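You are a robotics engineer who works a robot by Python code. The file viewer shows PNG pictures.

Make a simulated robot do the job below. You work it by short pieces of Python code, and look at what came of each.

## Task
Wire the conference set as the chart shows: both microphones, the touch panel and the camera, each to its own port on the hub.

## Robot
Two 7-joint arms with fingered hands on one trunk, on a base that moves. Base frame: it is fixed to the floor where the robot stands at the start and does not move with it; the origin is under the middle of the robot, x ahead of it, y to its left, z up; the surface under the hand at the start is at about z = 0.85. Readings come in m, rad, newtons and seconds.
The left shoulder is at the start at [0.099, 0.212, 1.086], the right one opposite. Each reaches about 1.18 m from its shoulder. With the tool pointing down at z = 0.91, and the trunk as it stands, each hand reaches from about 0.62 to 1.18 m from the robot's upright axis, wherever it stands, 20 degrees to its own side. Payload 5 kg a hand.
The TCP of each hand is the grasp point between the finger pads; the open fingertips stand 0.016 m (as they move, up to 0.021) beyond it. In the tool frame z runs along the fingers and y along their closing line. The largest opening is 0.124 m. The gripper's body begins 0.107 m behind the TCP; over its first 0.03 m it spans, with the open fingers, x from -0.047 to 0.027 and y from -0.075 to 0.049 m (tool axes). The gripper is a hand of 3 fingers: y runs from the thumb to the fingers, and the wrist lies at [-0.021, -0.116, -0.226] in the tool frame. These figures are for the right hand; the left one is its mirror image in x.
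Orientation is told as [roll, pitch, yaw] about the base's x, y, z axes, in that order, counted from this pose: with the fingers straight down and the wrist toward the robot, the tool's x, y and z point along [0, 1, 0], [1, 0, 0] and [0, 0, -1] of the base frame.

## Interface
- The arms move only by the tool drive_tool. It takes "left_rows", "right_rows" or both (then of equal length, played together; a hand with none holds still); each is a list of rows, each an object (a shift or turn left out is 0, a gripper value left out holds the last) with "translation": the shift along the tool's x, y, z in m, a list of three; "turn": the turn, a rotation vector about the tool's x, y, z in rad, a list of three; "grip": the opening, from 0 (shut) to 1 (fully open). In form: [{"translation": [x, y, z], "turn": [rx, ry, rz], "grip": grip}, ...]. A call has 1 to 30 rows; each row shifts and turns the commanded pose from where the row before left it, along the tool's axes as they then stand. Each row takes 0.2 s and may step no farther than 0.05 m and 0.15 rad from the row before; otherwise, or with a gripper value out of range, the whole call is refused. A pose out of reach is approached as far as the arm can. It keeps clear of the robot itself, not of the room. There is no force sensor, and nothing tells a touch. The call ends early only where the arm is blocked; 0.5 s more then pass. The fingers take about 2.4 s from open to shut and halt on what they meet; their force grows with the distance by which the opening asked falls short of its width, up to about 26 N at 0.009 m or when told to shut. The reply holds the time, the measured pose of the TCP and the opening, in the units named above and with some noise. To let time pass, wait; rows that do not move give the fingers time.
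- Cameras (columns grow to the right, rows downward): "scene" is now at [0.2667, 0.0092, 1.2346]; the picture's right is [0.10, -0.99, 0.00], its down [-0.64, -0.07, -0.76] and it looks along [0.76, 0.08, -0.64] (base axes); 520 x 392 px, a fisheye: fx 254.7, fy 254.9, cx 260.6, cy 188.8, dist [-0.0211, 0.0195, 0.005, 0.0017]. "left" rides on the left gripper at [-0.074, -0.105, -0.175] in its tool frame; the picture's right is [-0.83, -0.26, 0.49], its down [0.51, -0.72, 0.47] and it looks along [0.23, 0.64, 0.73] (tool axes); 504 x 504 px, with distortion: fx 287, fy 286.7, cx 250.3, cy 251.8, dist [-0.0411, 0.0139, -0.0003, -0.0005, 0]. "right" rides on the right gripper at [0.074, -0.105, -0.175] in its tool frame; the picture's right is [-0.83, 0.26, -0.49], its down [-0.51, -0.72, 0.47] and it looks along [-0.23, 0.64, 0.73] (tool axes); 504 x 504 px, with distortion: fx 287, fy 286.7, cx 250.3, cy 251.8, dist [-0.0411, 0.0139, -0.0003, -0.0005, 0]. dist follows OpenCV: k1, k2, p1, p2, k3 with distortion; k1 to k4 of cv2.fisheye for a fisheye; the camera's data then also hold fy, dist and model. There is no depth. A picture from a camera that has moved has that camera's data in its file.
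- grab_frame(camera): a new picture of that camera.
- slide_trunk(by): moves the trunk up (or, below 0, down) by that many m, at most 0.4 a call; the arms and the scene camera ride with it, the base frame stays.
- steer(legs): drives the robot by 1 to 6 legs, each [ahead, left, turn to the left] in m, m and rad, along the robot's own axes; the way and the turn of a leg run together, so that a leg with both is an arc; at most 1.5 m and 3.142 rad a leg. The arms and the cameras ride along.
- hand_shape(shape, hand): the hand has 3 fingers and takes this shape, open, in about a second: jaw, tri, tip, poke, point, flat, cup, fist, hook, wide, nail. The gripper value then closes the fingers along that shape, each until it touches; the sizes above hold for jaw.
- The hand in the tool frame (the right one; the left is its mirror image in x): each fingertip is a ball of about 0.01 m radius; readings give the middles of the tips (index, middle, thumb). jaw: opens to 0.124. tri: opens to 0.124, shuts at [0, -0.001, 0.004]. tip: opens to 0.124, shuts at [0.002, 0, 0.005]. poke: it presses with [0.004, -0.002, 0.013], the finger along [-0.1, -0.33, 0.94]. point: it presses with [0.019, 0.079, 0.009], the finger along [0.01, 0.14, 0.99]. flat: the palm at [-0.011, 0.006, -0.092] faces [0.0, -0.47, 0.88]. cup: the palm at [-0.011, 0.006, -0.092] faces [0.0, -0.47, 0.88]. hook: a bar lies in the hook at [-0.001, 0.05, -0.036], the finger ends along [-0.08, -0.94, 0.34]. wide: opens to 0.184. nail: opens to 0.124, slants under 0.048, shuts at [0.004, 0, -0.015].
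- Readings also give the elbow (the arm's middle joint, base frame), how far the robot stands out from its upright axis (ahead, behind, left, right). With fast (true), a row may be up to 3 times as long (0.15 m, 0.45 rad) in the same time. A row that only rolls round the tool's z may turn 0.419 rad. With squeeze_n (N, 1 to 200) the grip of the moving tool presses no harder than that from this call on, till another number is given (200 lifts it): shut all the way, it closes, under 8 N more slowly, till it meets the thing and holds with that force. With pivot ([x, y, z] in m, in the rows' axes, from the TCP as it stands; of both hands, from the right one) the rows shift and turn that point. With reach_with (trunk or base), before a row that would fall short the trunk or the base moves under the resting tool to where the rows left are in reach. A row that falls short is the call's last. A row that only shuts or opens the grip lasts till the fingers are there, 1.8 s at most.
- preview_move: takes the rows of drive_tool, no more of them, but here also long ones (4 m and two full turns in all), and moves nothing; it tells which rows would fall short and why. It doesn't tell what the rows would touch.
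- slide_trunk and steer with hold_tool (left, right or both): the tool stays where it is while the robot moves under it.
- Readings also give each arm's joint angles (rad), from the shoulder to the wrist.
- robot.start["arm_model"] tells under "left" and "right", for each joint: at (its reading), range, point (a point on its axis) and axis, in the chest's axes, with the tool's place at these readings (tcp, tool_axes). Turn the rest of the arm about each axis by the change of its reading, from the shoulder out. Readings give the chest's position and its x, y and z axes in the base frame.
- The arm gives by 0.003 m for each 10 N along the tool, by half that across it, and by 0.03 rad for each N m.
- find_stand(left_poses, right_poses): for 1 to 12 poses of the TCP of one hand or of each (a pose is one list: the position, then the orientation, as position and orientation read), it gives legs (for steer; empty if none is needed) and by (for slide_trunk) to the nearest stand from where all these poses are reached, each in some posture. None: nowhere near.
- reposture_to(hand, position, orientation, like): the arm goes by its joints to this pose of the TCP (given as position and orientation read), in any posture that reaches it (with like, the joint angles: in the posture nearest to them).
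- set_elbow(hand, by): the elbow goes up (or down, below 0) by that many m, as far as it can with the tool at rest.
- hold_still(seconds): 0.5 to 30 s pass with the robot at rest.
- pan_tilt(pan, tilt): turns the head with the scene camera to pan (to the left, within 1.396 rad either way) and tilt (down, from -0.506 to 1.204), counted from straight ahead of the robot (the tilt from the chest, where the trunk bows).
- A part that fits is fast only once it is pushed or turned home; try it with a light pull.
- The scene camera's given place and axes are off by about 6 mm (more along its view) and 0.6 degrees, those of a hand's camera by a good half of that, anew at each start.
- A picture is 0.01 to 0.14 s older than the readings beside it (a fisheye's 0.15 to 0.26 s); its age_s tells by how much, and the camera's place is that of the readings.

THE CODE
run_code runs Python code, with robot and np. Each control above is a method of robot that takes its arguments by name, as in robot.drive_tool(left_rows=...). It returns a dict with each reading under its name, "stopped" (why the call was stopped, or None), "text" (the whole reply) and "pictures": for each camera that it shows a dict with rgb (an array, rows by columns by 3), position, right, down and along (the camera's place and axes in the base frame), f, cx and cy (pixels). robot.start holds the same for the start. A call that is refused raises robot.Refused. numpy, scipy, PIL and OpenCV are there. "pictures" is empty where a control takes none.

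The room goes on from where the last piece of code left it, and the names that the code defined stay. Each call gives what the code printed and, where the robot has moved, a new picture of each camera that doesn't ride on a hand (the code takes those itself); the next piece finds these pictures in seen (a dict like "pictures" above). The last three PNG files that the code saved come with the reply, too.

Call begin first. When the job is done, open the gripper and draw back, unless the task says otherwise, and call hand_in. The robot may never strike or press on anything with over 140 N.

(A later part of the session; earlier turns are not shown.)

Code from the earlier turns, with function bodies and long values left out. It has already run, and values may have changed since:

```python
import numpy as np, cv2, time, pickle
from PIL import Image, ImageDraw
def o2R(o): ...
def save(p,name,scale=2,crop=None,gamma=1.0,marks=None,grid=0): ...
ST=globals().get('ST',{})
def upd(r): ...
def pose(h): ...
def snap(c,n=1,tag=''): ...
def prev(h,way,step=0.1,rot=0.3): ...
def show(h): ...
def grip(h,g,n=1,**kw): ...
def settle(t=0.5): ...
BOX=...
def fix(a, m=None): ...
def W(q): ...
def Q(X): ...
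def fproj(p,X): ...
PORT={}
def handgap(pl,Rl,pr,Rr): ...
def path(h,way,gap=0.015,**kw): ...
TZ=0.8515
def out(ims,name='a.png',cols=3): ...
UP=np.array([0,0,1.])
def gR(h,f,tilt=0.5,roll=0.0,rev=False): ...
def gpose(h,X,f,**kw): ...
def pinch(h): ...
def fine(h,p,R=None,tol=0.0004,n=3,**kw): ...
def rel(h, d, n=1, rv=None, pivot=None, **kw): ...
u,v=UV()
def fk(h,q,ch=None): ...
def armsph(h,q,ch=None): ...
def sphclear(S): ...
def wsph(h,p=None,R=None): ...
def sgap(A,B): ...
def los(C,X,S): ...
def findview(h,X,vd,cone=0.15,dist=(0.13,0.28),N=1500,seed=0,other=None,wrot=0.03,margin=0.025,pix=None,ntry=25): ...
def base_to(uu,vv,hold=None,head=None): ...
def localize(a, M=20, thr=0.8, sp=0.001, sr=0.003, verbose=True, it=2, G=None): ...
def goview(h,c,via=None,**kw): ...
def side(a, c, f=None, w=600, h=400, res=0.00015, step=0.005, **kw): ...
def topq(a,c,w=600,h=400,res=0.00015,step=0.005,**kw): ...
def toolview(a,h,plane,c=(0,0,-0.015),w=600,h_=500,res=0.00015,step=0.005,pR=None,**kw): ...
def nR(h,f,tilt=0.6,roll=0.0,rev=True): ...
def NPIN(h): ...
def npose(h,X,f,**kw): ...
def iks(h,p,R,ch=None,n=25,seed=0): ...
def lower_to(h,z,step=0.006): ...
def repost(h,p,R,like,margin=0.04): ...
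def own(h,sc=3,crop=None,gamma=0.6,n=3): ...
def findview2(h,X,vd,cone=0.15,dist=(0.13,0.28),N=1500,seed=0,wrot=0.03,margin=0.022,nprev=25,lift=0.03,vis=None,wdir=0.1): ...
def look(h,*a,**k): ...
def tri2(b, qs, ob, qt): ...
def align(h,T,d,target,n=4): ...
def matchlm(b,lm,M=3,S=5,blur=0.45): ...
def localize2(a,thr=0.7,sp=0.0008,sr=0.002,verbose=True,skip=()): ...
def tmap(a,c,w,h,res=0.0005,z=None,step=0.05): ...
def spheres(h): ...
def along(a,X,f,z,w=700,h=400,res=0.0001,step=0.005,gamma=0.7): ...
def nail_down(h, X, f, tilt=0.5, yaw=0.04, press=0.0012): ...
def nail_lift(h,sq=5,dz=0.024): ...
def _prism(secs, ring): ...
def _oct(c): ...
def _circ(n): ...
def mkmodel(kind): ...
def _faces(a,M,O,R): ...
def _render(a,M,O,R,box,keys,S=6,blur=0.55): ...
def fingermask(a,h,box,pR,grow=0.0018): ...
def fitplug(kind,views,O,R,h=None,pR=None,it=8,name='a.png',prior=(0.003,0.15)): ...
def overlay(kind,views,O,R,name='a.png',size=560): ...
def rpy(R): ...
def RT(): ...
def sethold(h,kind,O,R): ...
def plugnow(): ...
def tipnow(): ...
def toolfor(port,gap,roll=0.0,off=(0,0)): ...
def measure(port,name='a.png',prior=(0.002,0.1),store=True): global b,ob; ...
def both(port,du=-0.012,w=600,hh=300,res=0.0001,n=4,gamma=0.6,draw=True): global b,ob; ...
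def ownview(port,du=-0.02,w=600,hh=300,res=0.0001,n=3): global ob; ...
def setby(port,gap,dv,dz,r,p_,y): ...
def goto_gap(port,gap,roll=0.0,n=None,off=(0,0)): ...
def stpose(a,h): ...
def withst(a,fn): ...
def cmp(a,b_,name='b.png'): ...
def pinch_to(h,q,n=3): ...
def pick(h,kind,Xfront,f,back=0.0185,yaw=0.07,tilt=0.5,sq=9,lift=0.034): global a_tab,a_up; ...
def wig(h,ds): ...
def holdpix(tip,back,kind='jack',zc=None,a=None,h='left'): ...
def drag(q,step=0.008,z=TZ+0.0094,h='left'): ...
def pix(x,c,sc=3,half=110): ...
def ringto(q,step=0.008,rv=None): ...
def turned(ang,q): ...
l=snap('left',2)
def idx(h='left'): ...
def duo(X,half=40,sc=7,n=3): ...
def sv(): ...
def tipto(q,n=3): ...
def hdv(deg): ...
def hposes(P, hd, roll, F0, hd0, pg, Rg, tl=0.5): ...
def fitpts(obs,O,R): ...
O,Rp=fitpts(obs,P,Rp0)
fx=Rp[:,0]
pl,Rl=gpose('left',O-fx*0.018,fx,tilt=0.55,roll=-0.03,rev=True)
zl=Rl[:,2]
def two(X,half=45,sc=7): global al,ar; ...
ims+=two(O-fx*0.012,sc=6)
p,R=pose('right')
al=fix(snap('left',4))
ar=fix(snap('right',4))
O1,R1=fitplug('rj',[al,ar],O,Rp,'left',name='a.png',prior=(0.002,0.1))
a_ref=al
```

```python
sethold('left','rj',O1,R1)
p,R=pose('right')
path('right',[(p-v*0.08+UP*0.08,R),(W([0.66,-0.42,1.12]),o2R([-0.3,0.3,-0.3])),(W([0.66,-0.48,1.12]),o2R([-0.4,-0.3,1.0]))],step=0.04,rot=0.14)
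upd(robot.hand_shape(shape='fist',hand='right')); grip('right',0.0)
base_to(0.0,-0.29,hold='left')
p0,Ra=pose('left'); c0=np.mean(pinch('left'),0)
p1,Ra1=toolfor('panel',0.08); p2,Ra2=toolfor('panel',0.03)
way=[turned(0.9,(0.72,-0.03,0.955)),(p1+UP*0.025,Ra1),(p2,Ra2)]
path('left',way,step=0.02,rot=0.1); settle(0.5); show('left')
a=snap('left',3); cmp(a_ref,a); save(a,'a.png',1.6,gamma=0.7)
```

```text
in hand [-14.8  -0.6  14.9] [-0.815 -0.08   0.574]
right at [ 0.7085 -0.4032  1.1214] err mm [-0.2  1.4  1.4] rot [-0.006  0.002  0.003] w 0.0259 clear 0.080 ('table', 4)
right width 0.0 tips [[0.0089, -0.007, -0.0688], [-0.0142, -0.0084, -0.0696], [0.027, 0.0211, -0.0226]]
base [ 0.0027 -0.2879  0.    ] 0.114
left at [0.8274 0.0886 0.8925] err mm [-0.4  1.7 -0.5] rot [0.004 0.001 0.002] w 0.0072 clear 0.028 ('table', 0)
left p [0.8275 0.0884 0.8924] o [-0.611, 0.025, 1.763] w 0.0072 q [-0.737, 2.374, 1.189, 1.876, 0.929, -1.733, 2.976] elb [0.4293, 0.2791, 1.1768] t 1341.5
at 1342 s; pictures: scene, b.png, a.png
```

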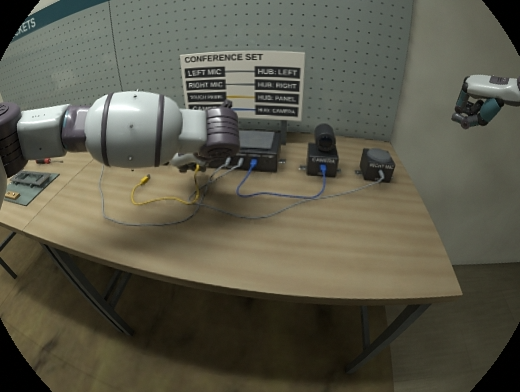

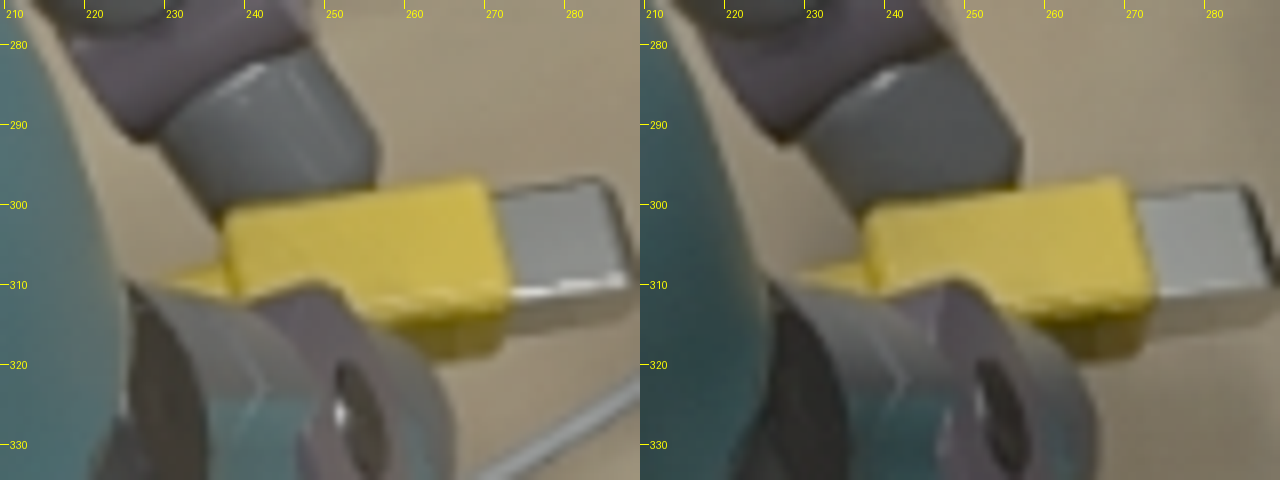

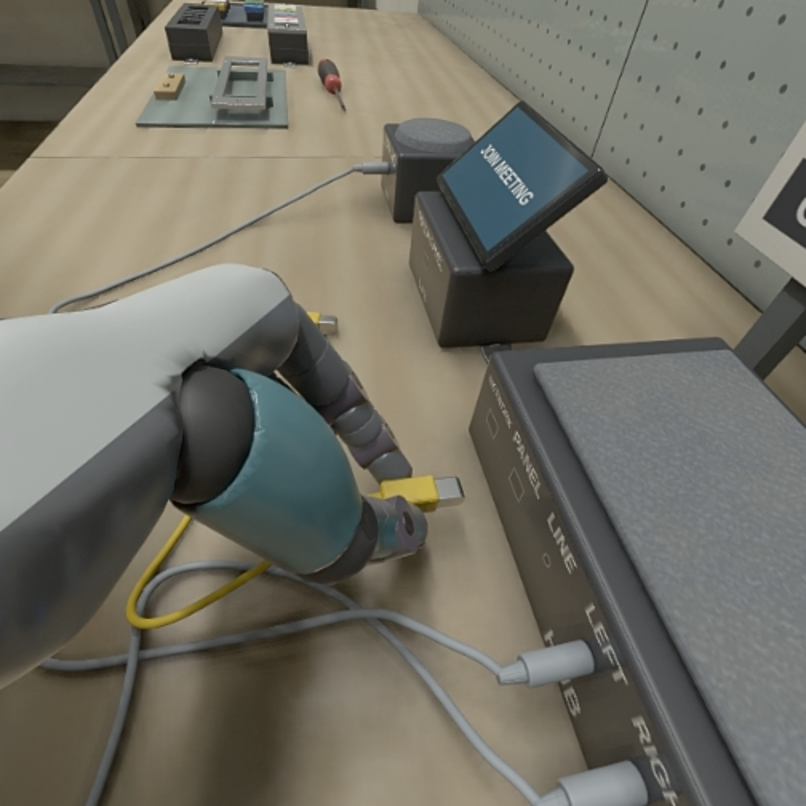

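```python
look('right',W(PORT['panel'])-u*0.01,W([0.2,1,-0.24]),dist=(0.25,0.48),cone=0.09,N=4000,wdir=0.3,margin=0.02,nprev=12)
goto_gap('panel',0.008)
out(both('panel',gamma=0.7),'a.png',2)
O2,R2=measure('panel',name='b.png',store=False); show('left')
```

```text
view d=0.479 w [ 0.27  0.93 -0.27] pix [ 86. 165.] p [ 0.9322 -0.318   1.0297] o [-0.85 -0.61  1.73] q [-1.13  2.37  1.8   1.61  2.12 -0.25 -1.34] [8, 0, 0, 0]
arm clear 0.127 [-1.079, 2.363, 1.723, 1.607, 2.271, -0.218, -1.454]
nlm 32 13 tip-port by arm [-8.6  1.3 -0.4] [-0.003 -0.     0.002] port [896.   -3.5 889.2] w 0.0072 los [ 0.26  0.93 -0.27] [ 0.26  0.46 -0.85]
fit rms [17.3, 17.4] sd [0.126 0.202 0.337 0.02  0.015 0.01 ]
nlm 32 13 tip-port mm [-6.77 -0.24 -0.41] rpy [ 0.039  0.028 -0.055] | by arm [-8.65  1.26 -0.35] [-0.003 -0.     0.002]
left p [0.8489 0.0905 0.8926] o [-0.611, 0.033, 1.763] w 0.0072 q [-0.737, 2.396, 1.192, 1.815, 0.935, -1.702, 2.948] elb [0.437, 0.274, 1.178] t 1347.8
at 1348 s; pictures: scene, a.png, b.png
```

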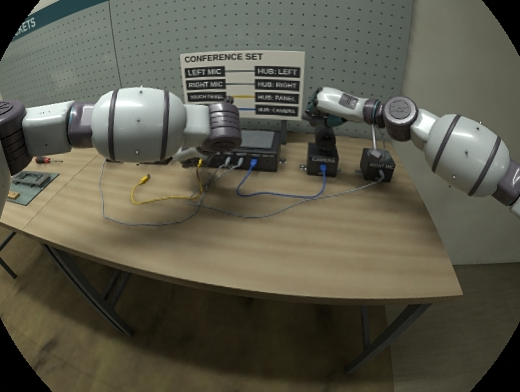

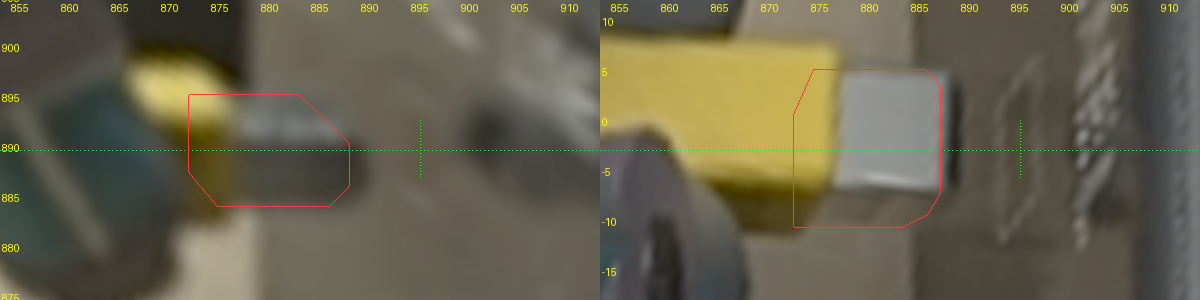

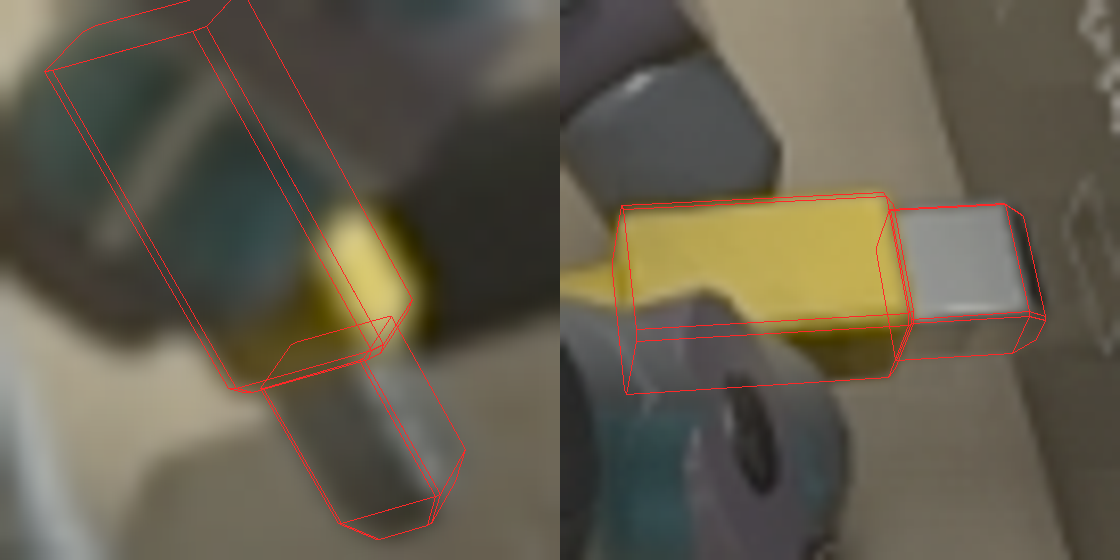

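```python
T=O2+R2[:,0]*0.013
rel('left',u*0.005+v*0.0003+UP*0.0002,n=3,rv=UP*0.03-u*0.015,pivot=T); settle(0.5)
out(both('panel',gamma=0.7),'a.png',2)
O2,R2=measure('panel',name='b.png',store=True); show('left')
```

```text
nlm 31 12 tip-port by arm [-2.6  0.6  0.6] [-0.012 -0.005  0.031] port [896.   -3.5 889.2] w 0.0082 los [ 0.26  0.93 -0.27] [ 0.23  0.46 -0.86]
fit rms [10.6, 17.8] sd [0.112 0.194 0.317 0.017 0.015 0.01 ]
nlm 31 12 tip-port mm [-0.67  0.48 -0.26] rpy [-0.044 -0.014 -0.016] | by arm [-2.61  0.63  0.6 ] [-0.012 -0.005  0.031]
in hand [-15.8  -0.3  16.9] [-0.815 -0.127  0.565]
left p [0.8551 0.0896 0.8934] o [-0.615, 0.043, 1.792] w 0.0082 q [-0.742, 2.41, 1.199, 1.787, 0.951, -1.709, 2.964] elb [0.4422, 0.2678, 1.1771] t 1349.4
at 1349 s; pictures: scene, a.png, b.png
```

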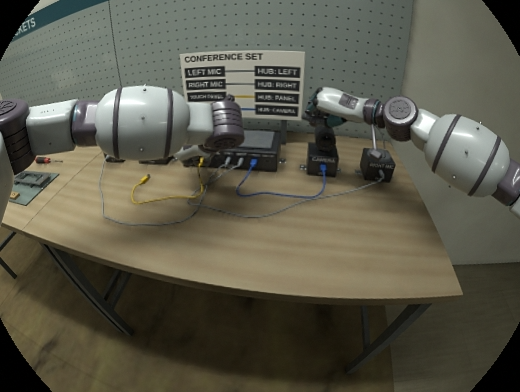

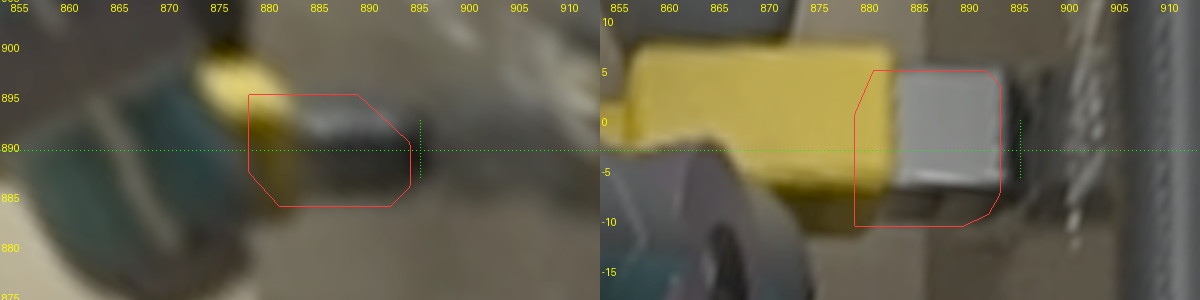

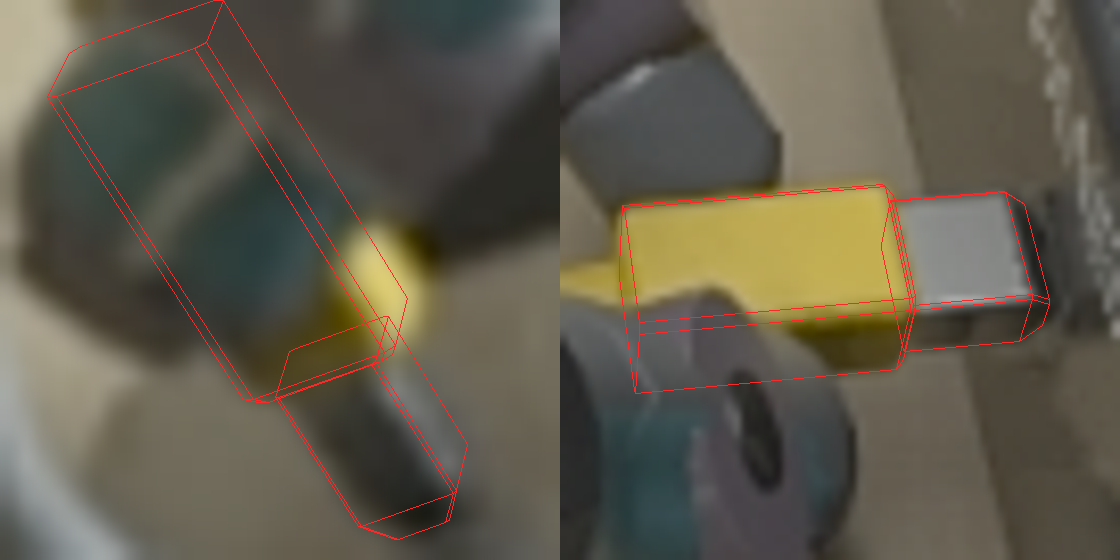

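```python
ims=[]
for i,dd in enumerate((0.0017,0.0017,0.002)):
    rel('left',u*dd-(v*0.0003 if i==0 else 0),n=2); settle(0.5)
    ims+=both('panel',n=3,gamma=0.7)
out(ims,'a.png',2)
```

```text
nlm 31 12 tip-port by arm [ 0.   0.6 -0.2] [-0.043 -0.013 -0.015] port [896.   -3.5 889.2] w 0.0082 los [ 0.26  0.93 -0.27] [ 0.22  0.46 -0.86]
nlm 31 11 tip-port by arm [ 3.3 -0.7 -0.9] [-0.045 -0.012 -0.015] port [896.   -3.5 889.2] w 0.0083 los [ 0.26  0.93 -0.27] [ 0.21  0.46 -0.86]
nlm 31 10 tip-port by arm [3.6 0.1 0.4] [-0.045 -0.012 -0.015] port [896.   -3.5 889.2] w 0.0083 los [ 0.26  0.93 -0.27] [ 0.21  0.46 -0.86]
at 1353 s; pictures: scene, a.png
```

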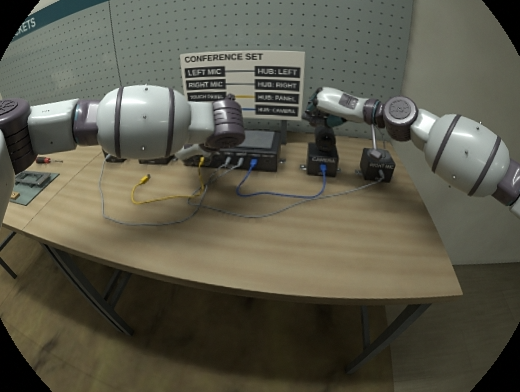

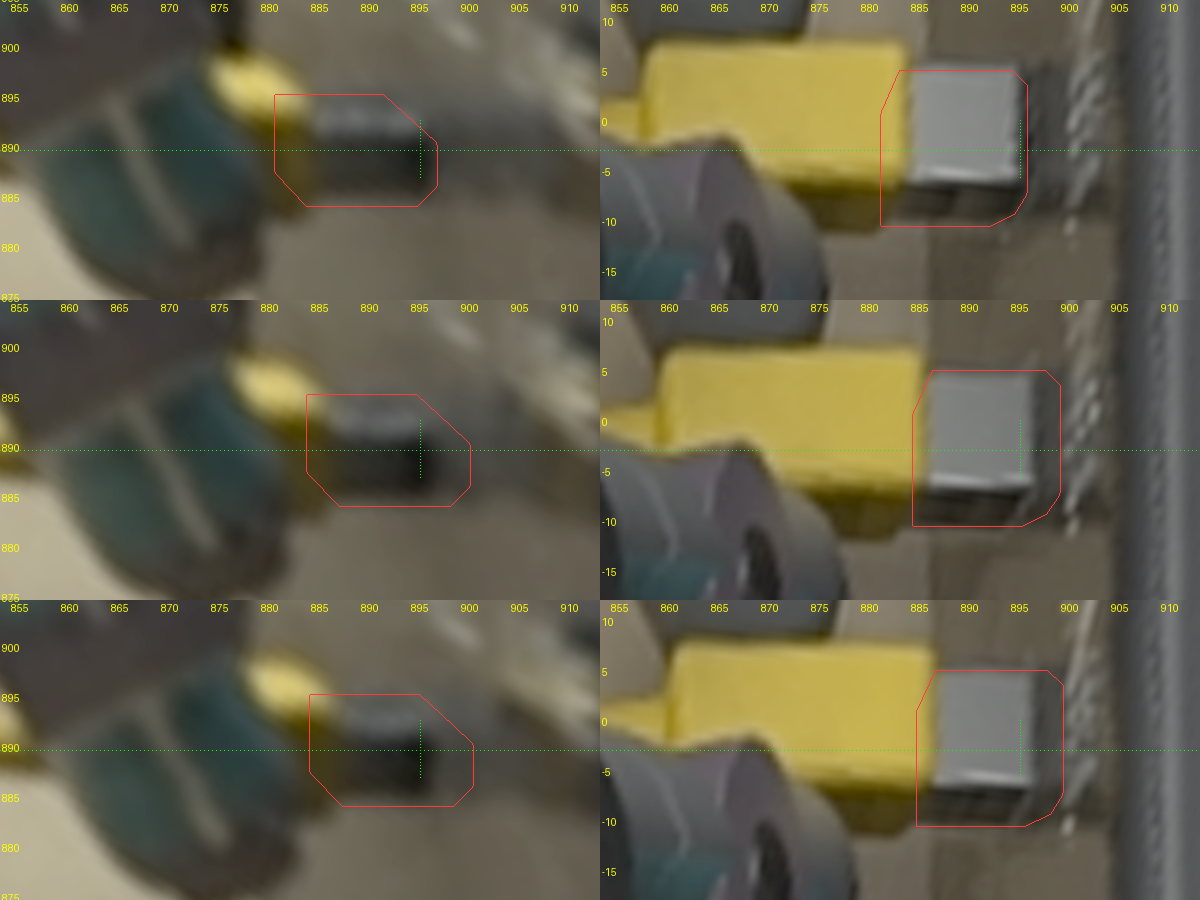

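```python
ims=[]
for i in range(3):
    rel('left',u*0.0025,n=2,squeeze_n=15); settle(0.5)
    ims+=both('panel',n=3,gamma=0.7)
out(ims,'a.png',2)
```

```text
nlm 31 9 tip-port by arm [6.9 1.5 0.6] [-0.045 -0.012 -0.015] port [896.   -3.5 889.2] w 0.0074 los [ 0.26  0.93 -0.27] [ 0.19  0.46 -0.87]
nlm 31 10 tip-port by arm [8.5 1.4 0.5] [-0.044 -0.011 -0.016] port [896.   -3.5 889.2] w 0.0074 los [ 0.26  0.93 -0.27] [ 0.19  0.46 -0.87]
nlm 31 8 tip-port by arm [9.9 0.1 0.3] [-0.045 -0.011 -0.018] port [896.   -3.5 889.2] w 0.007 los [ 0.26  0.93 -0.27] [ 0.18  0.46 -0.87]
at 1357 s; pictures: scene, a.png
```

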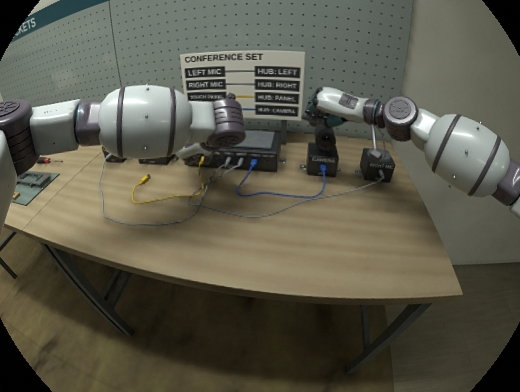

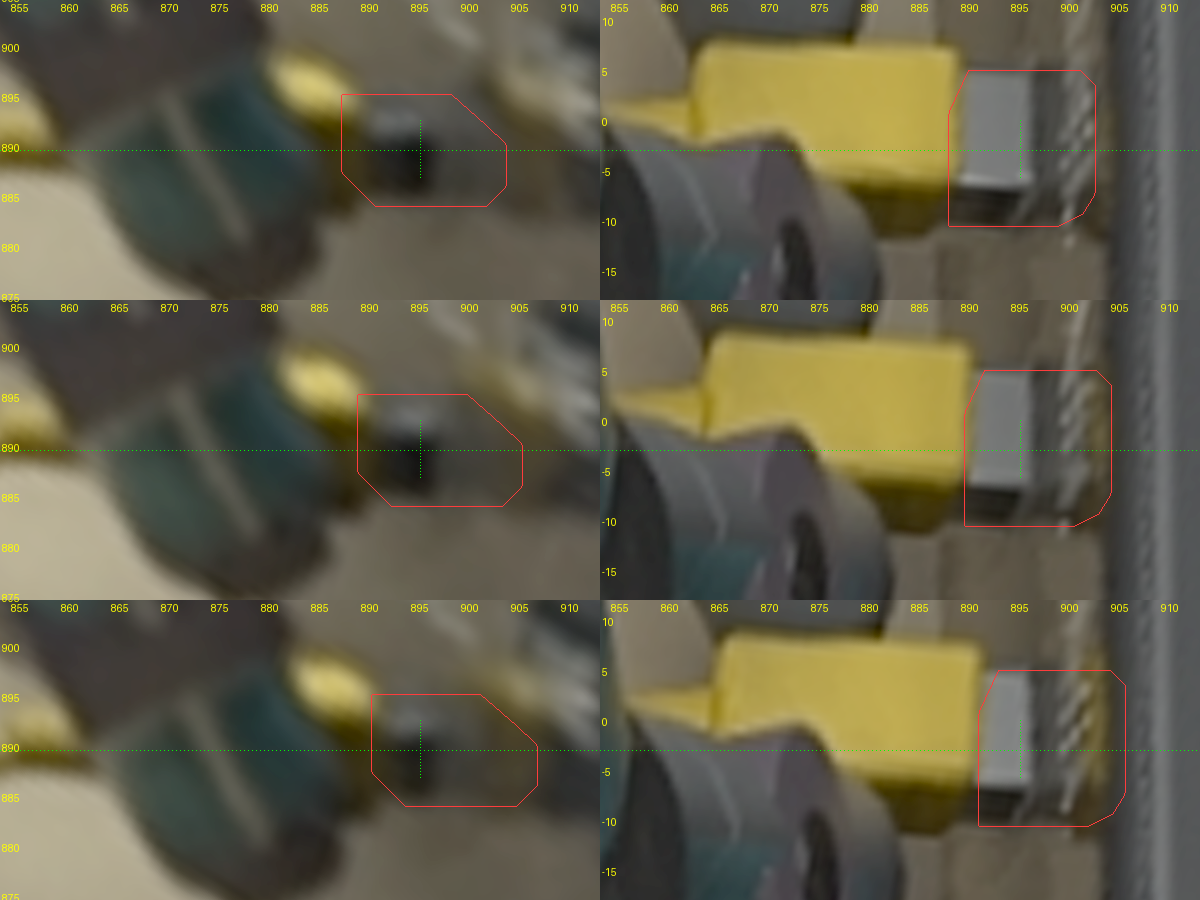

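```python
ims=[]
for i in range(3):
    rel('left',u*0.0025-(v*0.0007 if i==0 else 0),n=2); settle(0.5)
    ims+=both('panel',n=3,gamma=0.7)
out(ims,'a.png',2)
```

```text
nlm 31 8 tip-port by arm [10.7  1.   0.4] [-0.043 -0.009 -0.015] port [896.   -3.5 889.2] w 0.0067 los [ 0.26  0.93 -0.27] [ 0.17  0.47 -0.87]
nlm 31 11 tip-port by arm [14.5  0.2  0.7] [-0.043 -0.009 -0.015] port [896.   -3.5 889.2] w 0.0068 los [ 0.26  0.93 -0.27] [ 0.16  0.47 -0.87]
nlm 31 9 tip-port by arm [15.   0.2  0.6] [-0.045 -0.01  -0.014] port [896.   -3.5 889.2] w 0.0068 los [ 0.26  0.93 -0.27] [ 0.16  0.47 -0.87]
at 1360 s; pictures: scene, a.png
```

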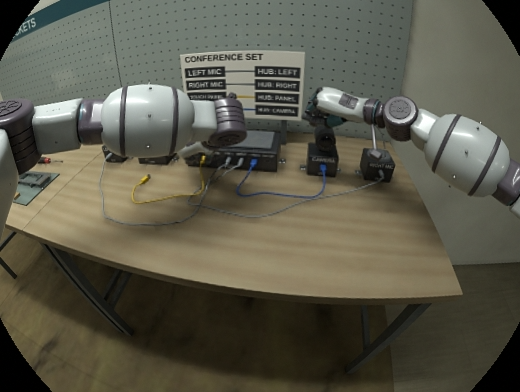

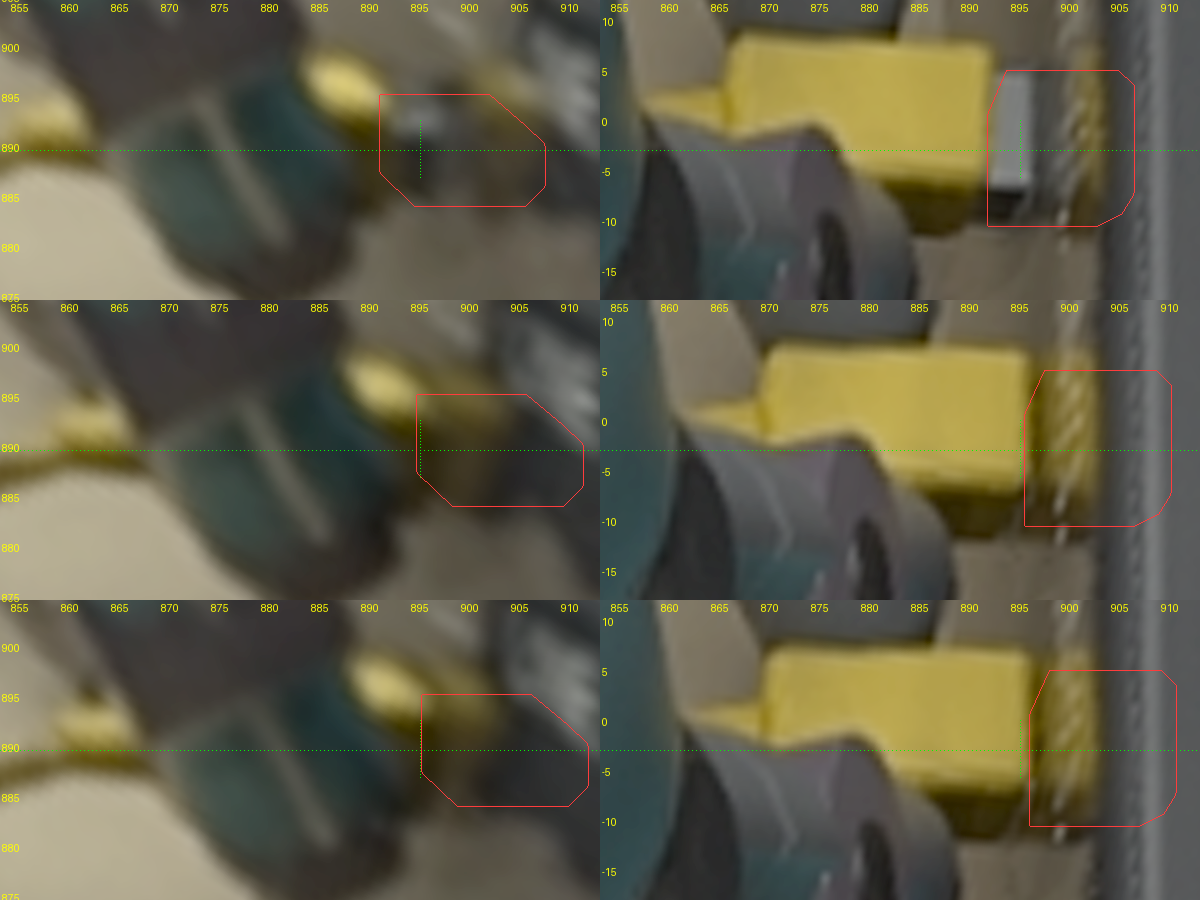

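```python
rel('left',-u*0.005,n=3); grip('left',0.0,squeeze_n=5); rel('left',-u*0.0035,n=3); settle(0.5)
ims=both('panel',n=3,gamma=0.7,draw=False)
grip('left',0.25,squeeze_n=200); rel('left',-u*0.006+UP*0.02,n=3); settle(0.5)
ims+=both('panel',n=3,gamma=0.7,draw=False)
out(ims,'a.png',2)
rel('left',UP*0.05-u*0.04,n=3); settle(0.5)
p,R=pose('right')
path('right',[(p+UP*0.05-u*0.05-v*0.03,R),(W([0.72,-0.46,1.12]),o2R([-0.4,-0.3,1.0]))],step=0.04,rot=0.12)
path('left',[(W([0.72,0.2,1.04]),o2R([-0.3,0.0,0.4]))],step=0.04,rot=0.12); settle(0.5)
l=snap('left',3); save(l,'b.png',2,gamma=0.7)
```

```text
left width 0.0068 tips [[-0.0027, 0.0141, 0.0052], [0.0125, -0.0031, -0.0715], [-0.001, -0.0153, 0.0041]]
nlm 31 10 tip-port by arm [13.1 -0.  -0.4] [-0.045 -0.014 -0.018] port [896.   -3.5 889.2] w 0.0085 los [ 0.26  0.93 -0.27] [ 0.17  0.47 -0.87]
left width 0.0286 tips [[-0.0006, 0.0248, 0.0055], [0.013, -0.0056, -0.0583], [-0.0002, -0.0263, 0.0049]]
nlm 30 12 tip-port by arm [ 4.9 -0.3 20.3] [-0.044 -0.014 -0.016] port [896.   -3.5 889.2] w 0.0283 los [ 0.26  0.93 -0.27] [ 0.19  0.43 -0.88]
Traceback (most recent call last):
  File "code236", line 8, in <module>
    path('right',[(p+UP*0.05-u*0.05-v*0.03,R),(W([0.72,-0.46,1.12]),o2R([-0.4,-0.3,1.0]))],step=0.04,rot=0.12)
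    ~~~~^^^^^^^^^^^^^^^^^^^^^^^^^^^^^^^^^^^^^^^^^^^^^^^^^^^^^^^^^^^^^^^^^^^^^^^^^^^^^^^^^^^^^^^^^^^^^^^^^^^^^^
Exception: right hand would fall short: row 4 (row 4: joint 2, 5 at its end (1 is at the shoulder); short by 0.021 m and 0.087 rad; another posture of the arm reaches the last pose; with reach_with the robot looks for a place from which the rows are in reach)
right fingertips at the last pose, as now bent (base frame): [[0.725, -0.38, 1.177], [0.74, -0.394, 1.183], [0.748, -0.346, 1.136]]
at 1368 s; pictures: scene, a.png
```

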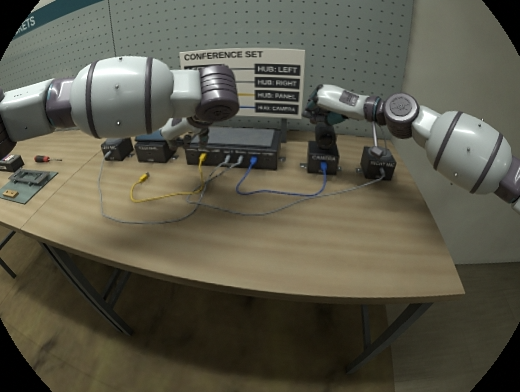

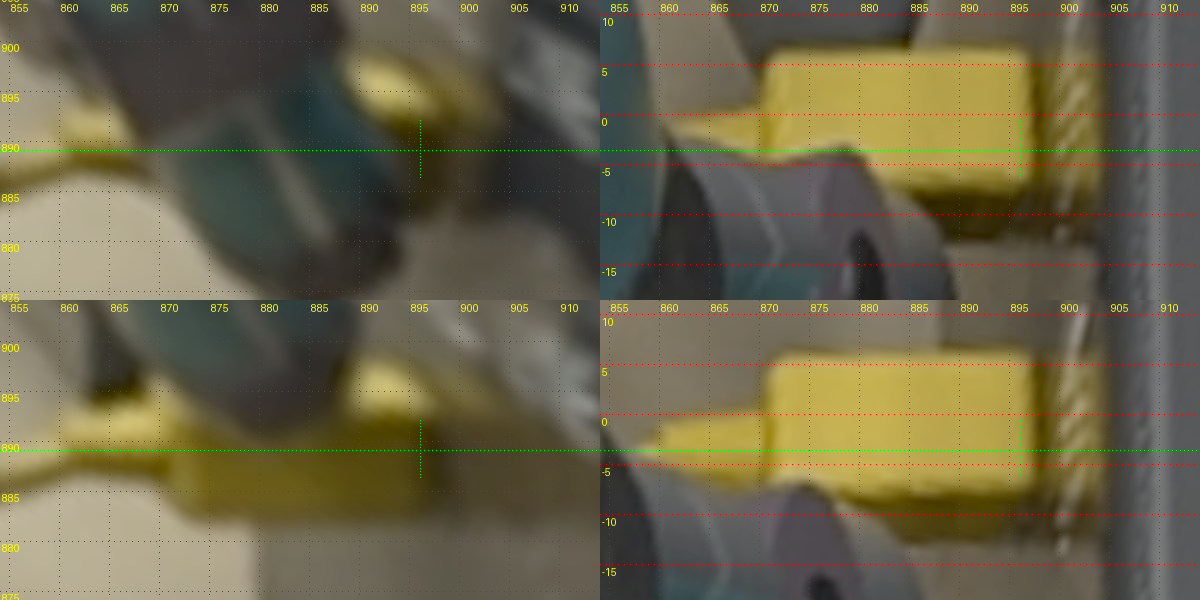

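```python
p,R=pose('right')
path('right',[(p+UP*0.05-u*0.03-v*0.12,R),(W([0.78,-0.58,1.11]),o2R([-0.5,-0.4,1.4]))],step=0.04,rot=0.12)
path('left',[(W([0.72,0.2,1.04]),o2R([-0.3,0.0,0.4]))],step=0.04,rot=0.12); settle(0.5)
l=snap('left',4); lb=localize2(l); save(l,'b.png',2,gamma=0.7)
Image.fromarray(tmap(lb,(0.77,0.10),1200,900,res=0.00025,z=0.863,step=0.02)).save('a.png')
```

```text
right at [ 0.8394 -0.4913  1.1111] err mm [ 0.4 -0.4  1.1] rot [0.    0.001 0.   ] w 0.0 clear 0.027 ('camera', 13)
left at [0.6936 0.2792 1.04  ] err mm [-0.1  1.4  0. ] rot [-0.003 -0.007  0.003] w 0.0283 clear 0.072 ('hub', 2)
loc 519 30 ['network.t', 'network.p', 'panel.t', 'line.t', 'line.p', 'dpanel.t1', 'dpanel.t2', 'dpanel.b', 'dpanel.p'] res 0.04 shift [-0.1  0.2  0.4] rot [ 0.9 -2.1  0.4]
at 1374 s; pictures: scene, b.png, a.png
```

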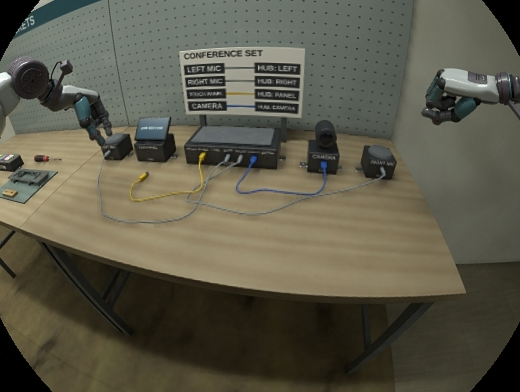

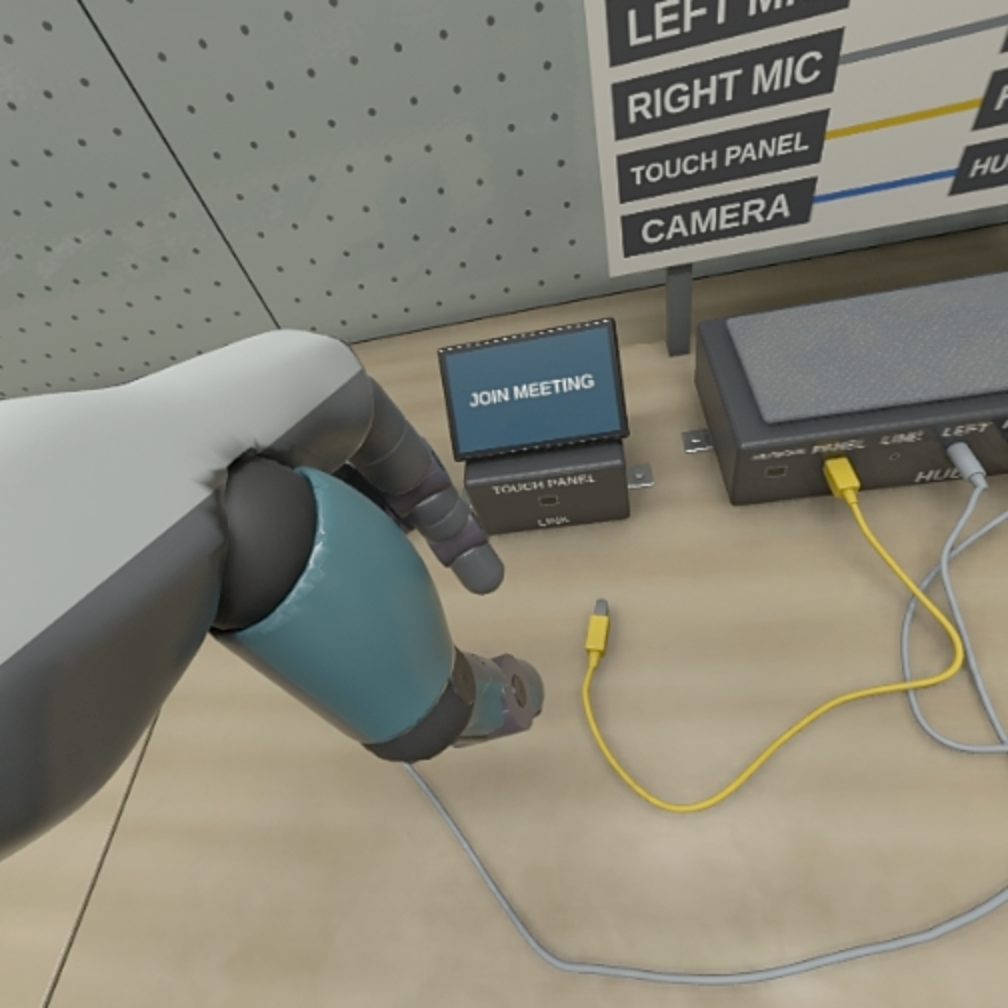

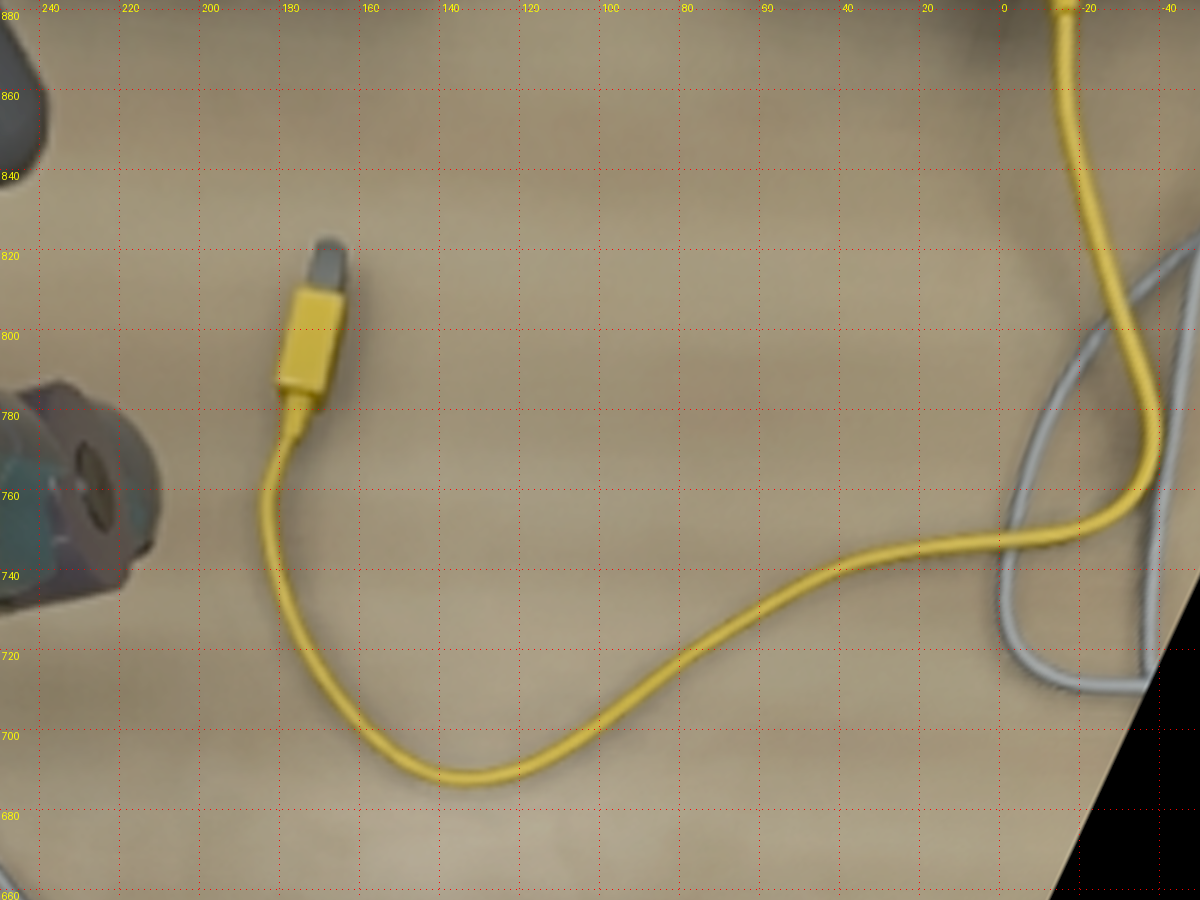

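```python
base_to(0.0,-0.16,hold='left')
grip('left',0.2)
d1=hdv(-10.4); X=W([0.7975,0.1722,TZ+0.0098]); p,R=gpose('left',X,d1,tilt=0.15,rev=True)
path('left',[(p+UP*0.08,R),(p+UP*0.03,R)],rot=0.12); fine('left',p+UP*0.012,R,margin=0.003)
c=np.mean(pinch('left'),0); rel('left',X-c,n=4); settle(0.5); print([np.round(Q(x)-[0,0,TZ],4) for x in pinch('left')])
grip('left',0.0,squeeze_n=8); settle(0.6); a3=snap('left',2)
rel('left',UP*0.015,n=3); settle(0.5); a4=snap('left',2); cmp(a3,a4); print(ST['left_grip_width'])
```

```text
base [-0.0005 -0.1673  0.    ] 0.106
left width 0.0268 tips [[-0.0017, 0.0196, 0.0034], [0.0126, -0.0044, -0.0563], [0.0, -0.0223, 0.0029]]
left at [0.7711 0.2576 0.8955] err mm [-0.4 -1.2  0.3] rot [-0.001 -0.001 -0.003] w 0.0243 clear 0.029 ('table', 2)
left fine err [0.5 1.3 0.8] [-0.001 -0.001 -0.003]
[array([0.7996, 0.1929, 0.0126]), array([0.7925, 0.1484, 0.0111])]
left width 0.0061 tips [[-0.0039, 0.0115, 0.0044], [0.0131, -0.0035, -0.0635], [0.0007, -0.0158, 0.0037]]
0.0062
at 1390 s; pictures: scene, b.png
```

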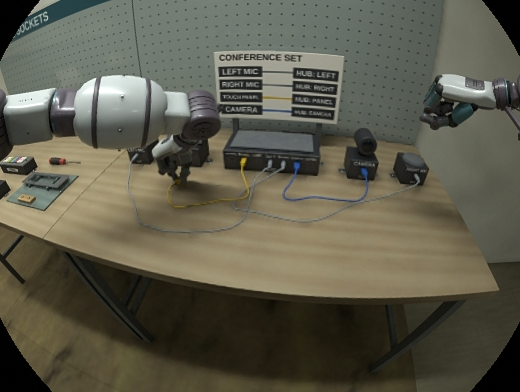

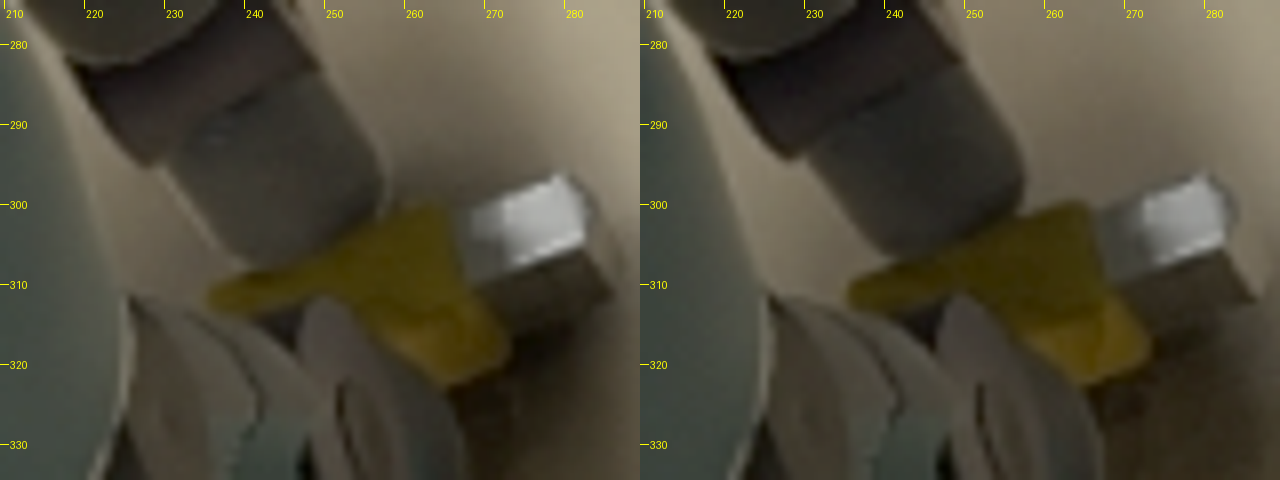

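```python
p0,Ra=pose('left'); c0=np.mean(pinch('left'),0)
path('left',[turned(-0.75,(0.79,0.19)),turned(-1.5,(0.772,0.195))],step=0.01,rot=0.1,margin=0.005); settle(0.5)
I,T=pinch('left'); rel('left',UP*(TZ+0.0108-min(I[2],T[2])),n=4); settle(0.5); print([np.round(Q(x)-[0,0,TZ],4) for x in pinch('left')])
grip('left',0.25,squeeze_n=200); rel('left',UP*0.05,n=3)
path('left',[(W([0.72,0.30,1.05]),o2R([-0.3,0.0,0.11]))],rot=0.12)
base_to(-0.04,0.2)
upd(robot.pan_tilt(pan=0.0,tilt=0.65))
upd(robot.hand_shape(shape='tip',hand='right')); grip('right',0.2)
R=gR('right',v,tilt=0.6,rev=True)
path('right',[(W([0.74,0.0,1.06]),o2R([0.1,0,0.6])),(W([0.765,0.125,0.93]),R)],rot=0.12); settle(0.5)
a=snap('right',4); rb=localize2(a); save(a,'b.png',1.6,gamma=0.7)
Image.fromarray(tmap(rb,(0.77,0.19),1000,700,res=0.00015,z=0.863,step=0.01)).save('a.png'); print(Q(rb['position'])); show('right')
```

```text
left at [0.7477 0.2801 0.8817] err mm [ 0.3 -0.8  1.3] rot [ 0.004 -0.008  0.001] w 0.0053 clear 0.014 ('table', 2)
[array([0.7861, 0.193 , 0.0115]), array([0.7587, 0.1977, 0.0125])]
left width 0.0365 tips [[-0.0022, 0.025, 0.0046], [0.0123, -0.0042, -0.0574], [0.0006, -0.0315, 0.0034]]
left at [0.6815 0.3785 1.0498] err mm [-1.2  1.3 -0.2] rot [ 0.004  0.003 -0.   ] w 0.0301 clear 0.050 ('panel', 4)
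base [-0.0455  0.208   0.    ] 0.115
right width 0.0235 tips [[0.0025, 0.0216, 0.0051], [-0.0129, -0.0044, -0.0567], [0.0004, -0.0233, 0.0037]]
right at [0.747  0.2082 0.9302] err mm [ 0.3 -0.   0.2] rot [ 0.001 -0.002  0.   ] w 0.0234 clear 0.062 ('panel', 4)
loc 522 21 ['dpanel.t1', 'dpanel.t2', 'dpanel.b', 'dpanel.p', 'lmic.t1', 'lmic.t2', 'lmic.b'] res 0.06 shift [-0.1  0.6 -0.8] rot [1.  1.3 0.7]
[0.657  0.1005 1.1121]
right p [0.747  0.2083 0.93  ] o [0.601, -0.006, 0.003] w 0.0234 q [-0.698, 2.251, 1.222, 1.937, 1.084, -0.668, 1.656] elb [0.4075, -0.3107, 1.1841] t 1413.7
at 1414 s; pictures: scene, b.png, a.png
```

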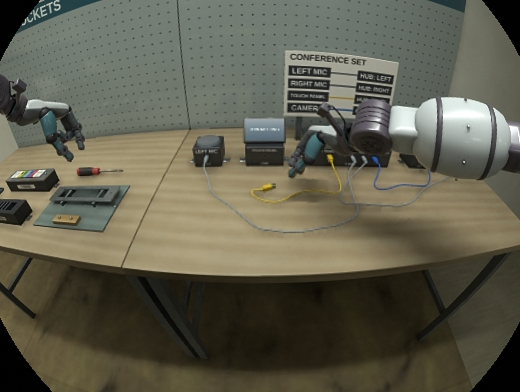

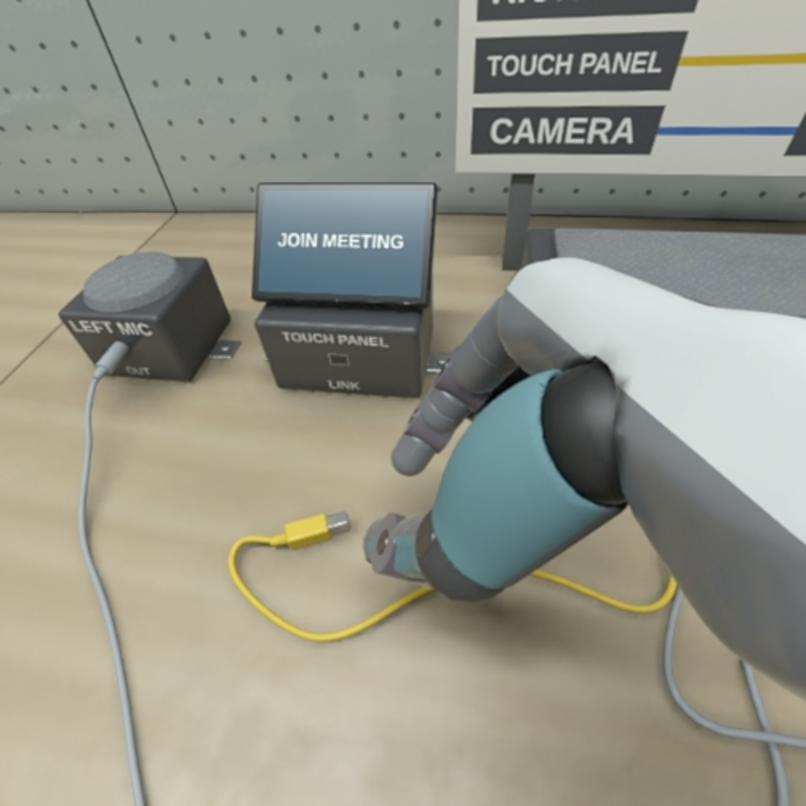

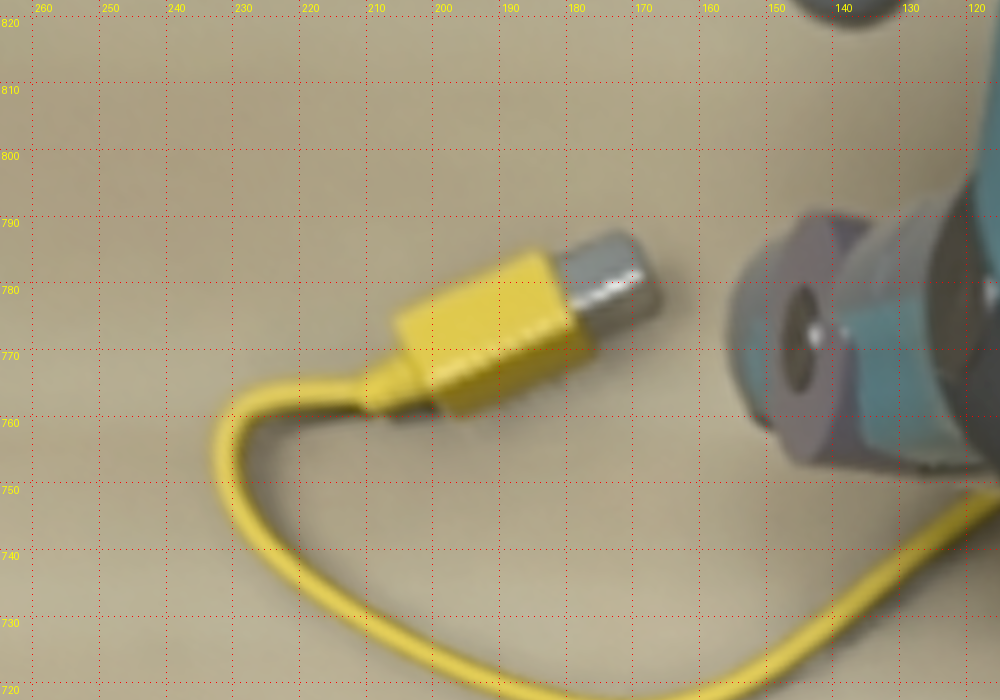

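```python
hd0=-64.8; F0=W([0.7797,0.1812,TZ+0.005]); d0=hdv(hd0)
pg,Rg=gpose('right',F0-d0*0.0055+UP*0.005,-d0,tilt=0.85,rev=True)
def boxclear(h,p,R): return min((round(np.linalg.norm(np.maximum(0,np.maximum(np.array(lo)-Q(X_),Q(X_)-np.array(hi))))-r,3),n,i) for i,(X_,r) in enumerate(wsph(h,p,R)) for n,(lo,hi) in BOX.items())
print(boxclear('right',pg,Rg),boxclear('right',pg+UP*0.03,Rg))
hd=-108; P=W([0.72,0.19,0.965])
(pr,Rr),(pl,Rl)=hposes(P,hd,-1.571,F0,hd0,pg,Rg)
(pm,Rm),_=hposes(W([0.735,0.19,0.93]),-95,-0.5,F0,hd0,pg,Rg)
print(prev('right',[(pg,Rg),(pg+UP*0.03,Rg),(pm,Rm),(pr,Rr)])['text'][:200]); print(boxclear('right',pm,Rm),boxclear('right',pr,Rr)); print(prev('left',[(pl,Rl)])['text'][:100])
```

```text
(np.float64(0.023), 'panel', 7) (np.float64(0.023), 'panel', 7)
every row is in reach
right fingertips at the last pose, as now bent (base frame): [[0.7, 0.271, 0.942], [0.718, 0.213, 0.974], [0.701, 0.273, 0.987]]
(np.float64(0.071), 'panel', 6) (np.float64(0.079), 'panel', 17)
every row is in reach
left fingertips at the last pose, as now bent (base frame): [[0.724, 0.284, 0.
at 1414 s; pictures: scene
```

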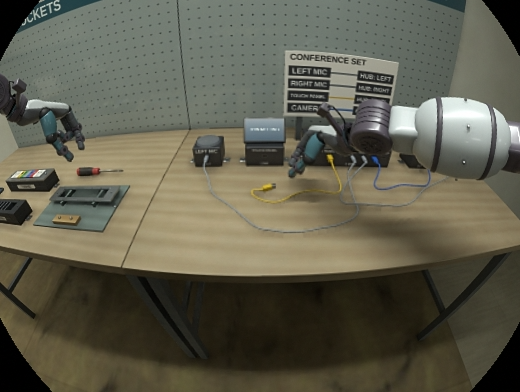

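```python
path('right',[(pg+UP*0.03,Rg)],rot=0.12); fine('right',pg+UP*0.012,Rg,margin=0.003)
a1=snap('right',3)
c=np.mean(pinch('right'),0); tgt=F0-d0*0.0055; tgt[2]=TZ+0.0088
rel('right',tgt-c,n=4); settle(0.5); print([np.round(Q(x)-[0,0,TZ],4) for x in pinch('right')])
a2=snap('right',3)
grip('right',0.0,squeeze_n=10); settle(0.8); a3=snap('right',3); P3=pose('right')
rel('right',UP*0.03,n=4); settle(0.5); a4=snap('right',3); print(ST['right_grip_width'])
out([np.array(save(x,None,5.5,crop=(205,255,305,355),gamma=0.6,grid=10)) for x in (a1,a2,a3,a4)],'a.png',2)
```

```text
right at [0.7545 0.2666 0.8926] err mm [ 0.1 -0.1 -0.4] rot [-0.007  0.004  0.006] w 0.0234 clear 0.023 ('panel', 7)
right fine err [-0.7  0.3  1.6] [ 0.003 -0.004 -0.005]
[array([0.7974, 0.1943, 0.0105]), array([0.757 , 0.1783, 0.0122])]
right width 0.0163 tips [[0.0032, 0.0126, 0.0029], [-0.0132, -0.0039, -0.0685], [0.0019, -0.0161, 0.0037]]
0.0135
at 1424 s; pictures: scene, a.png
```

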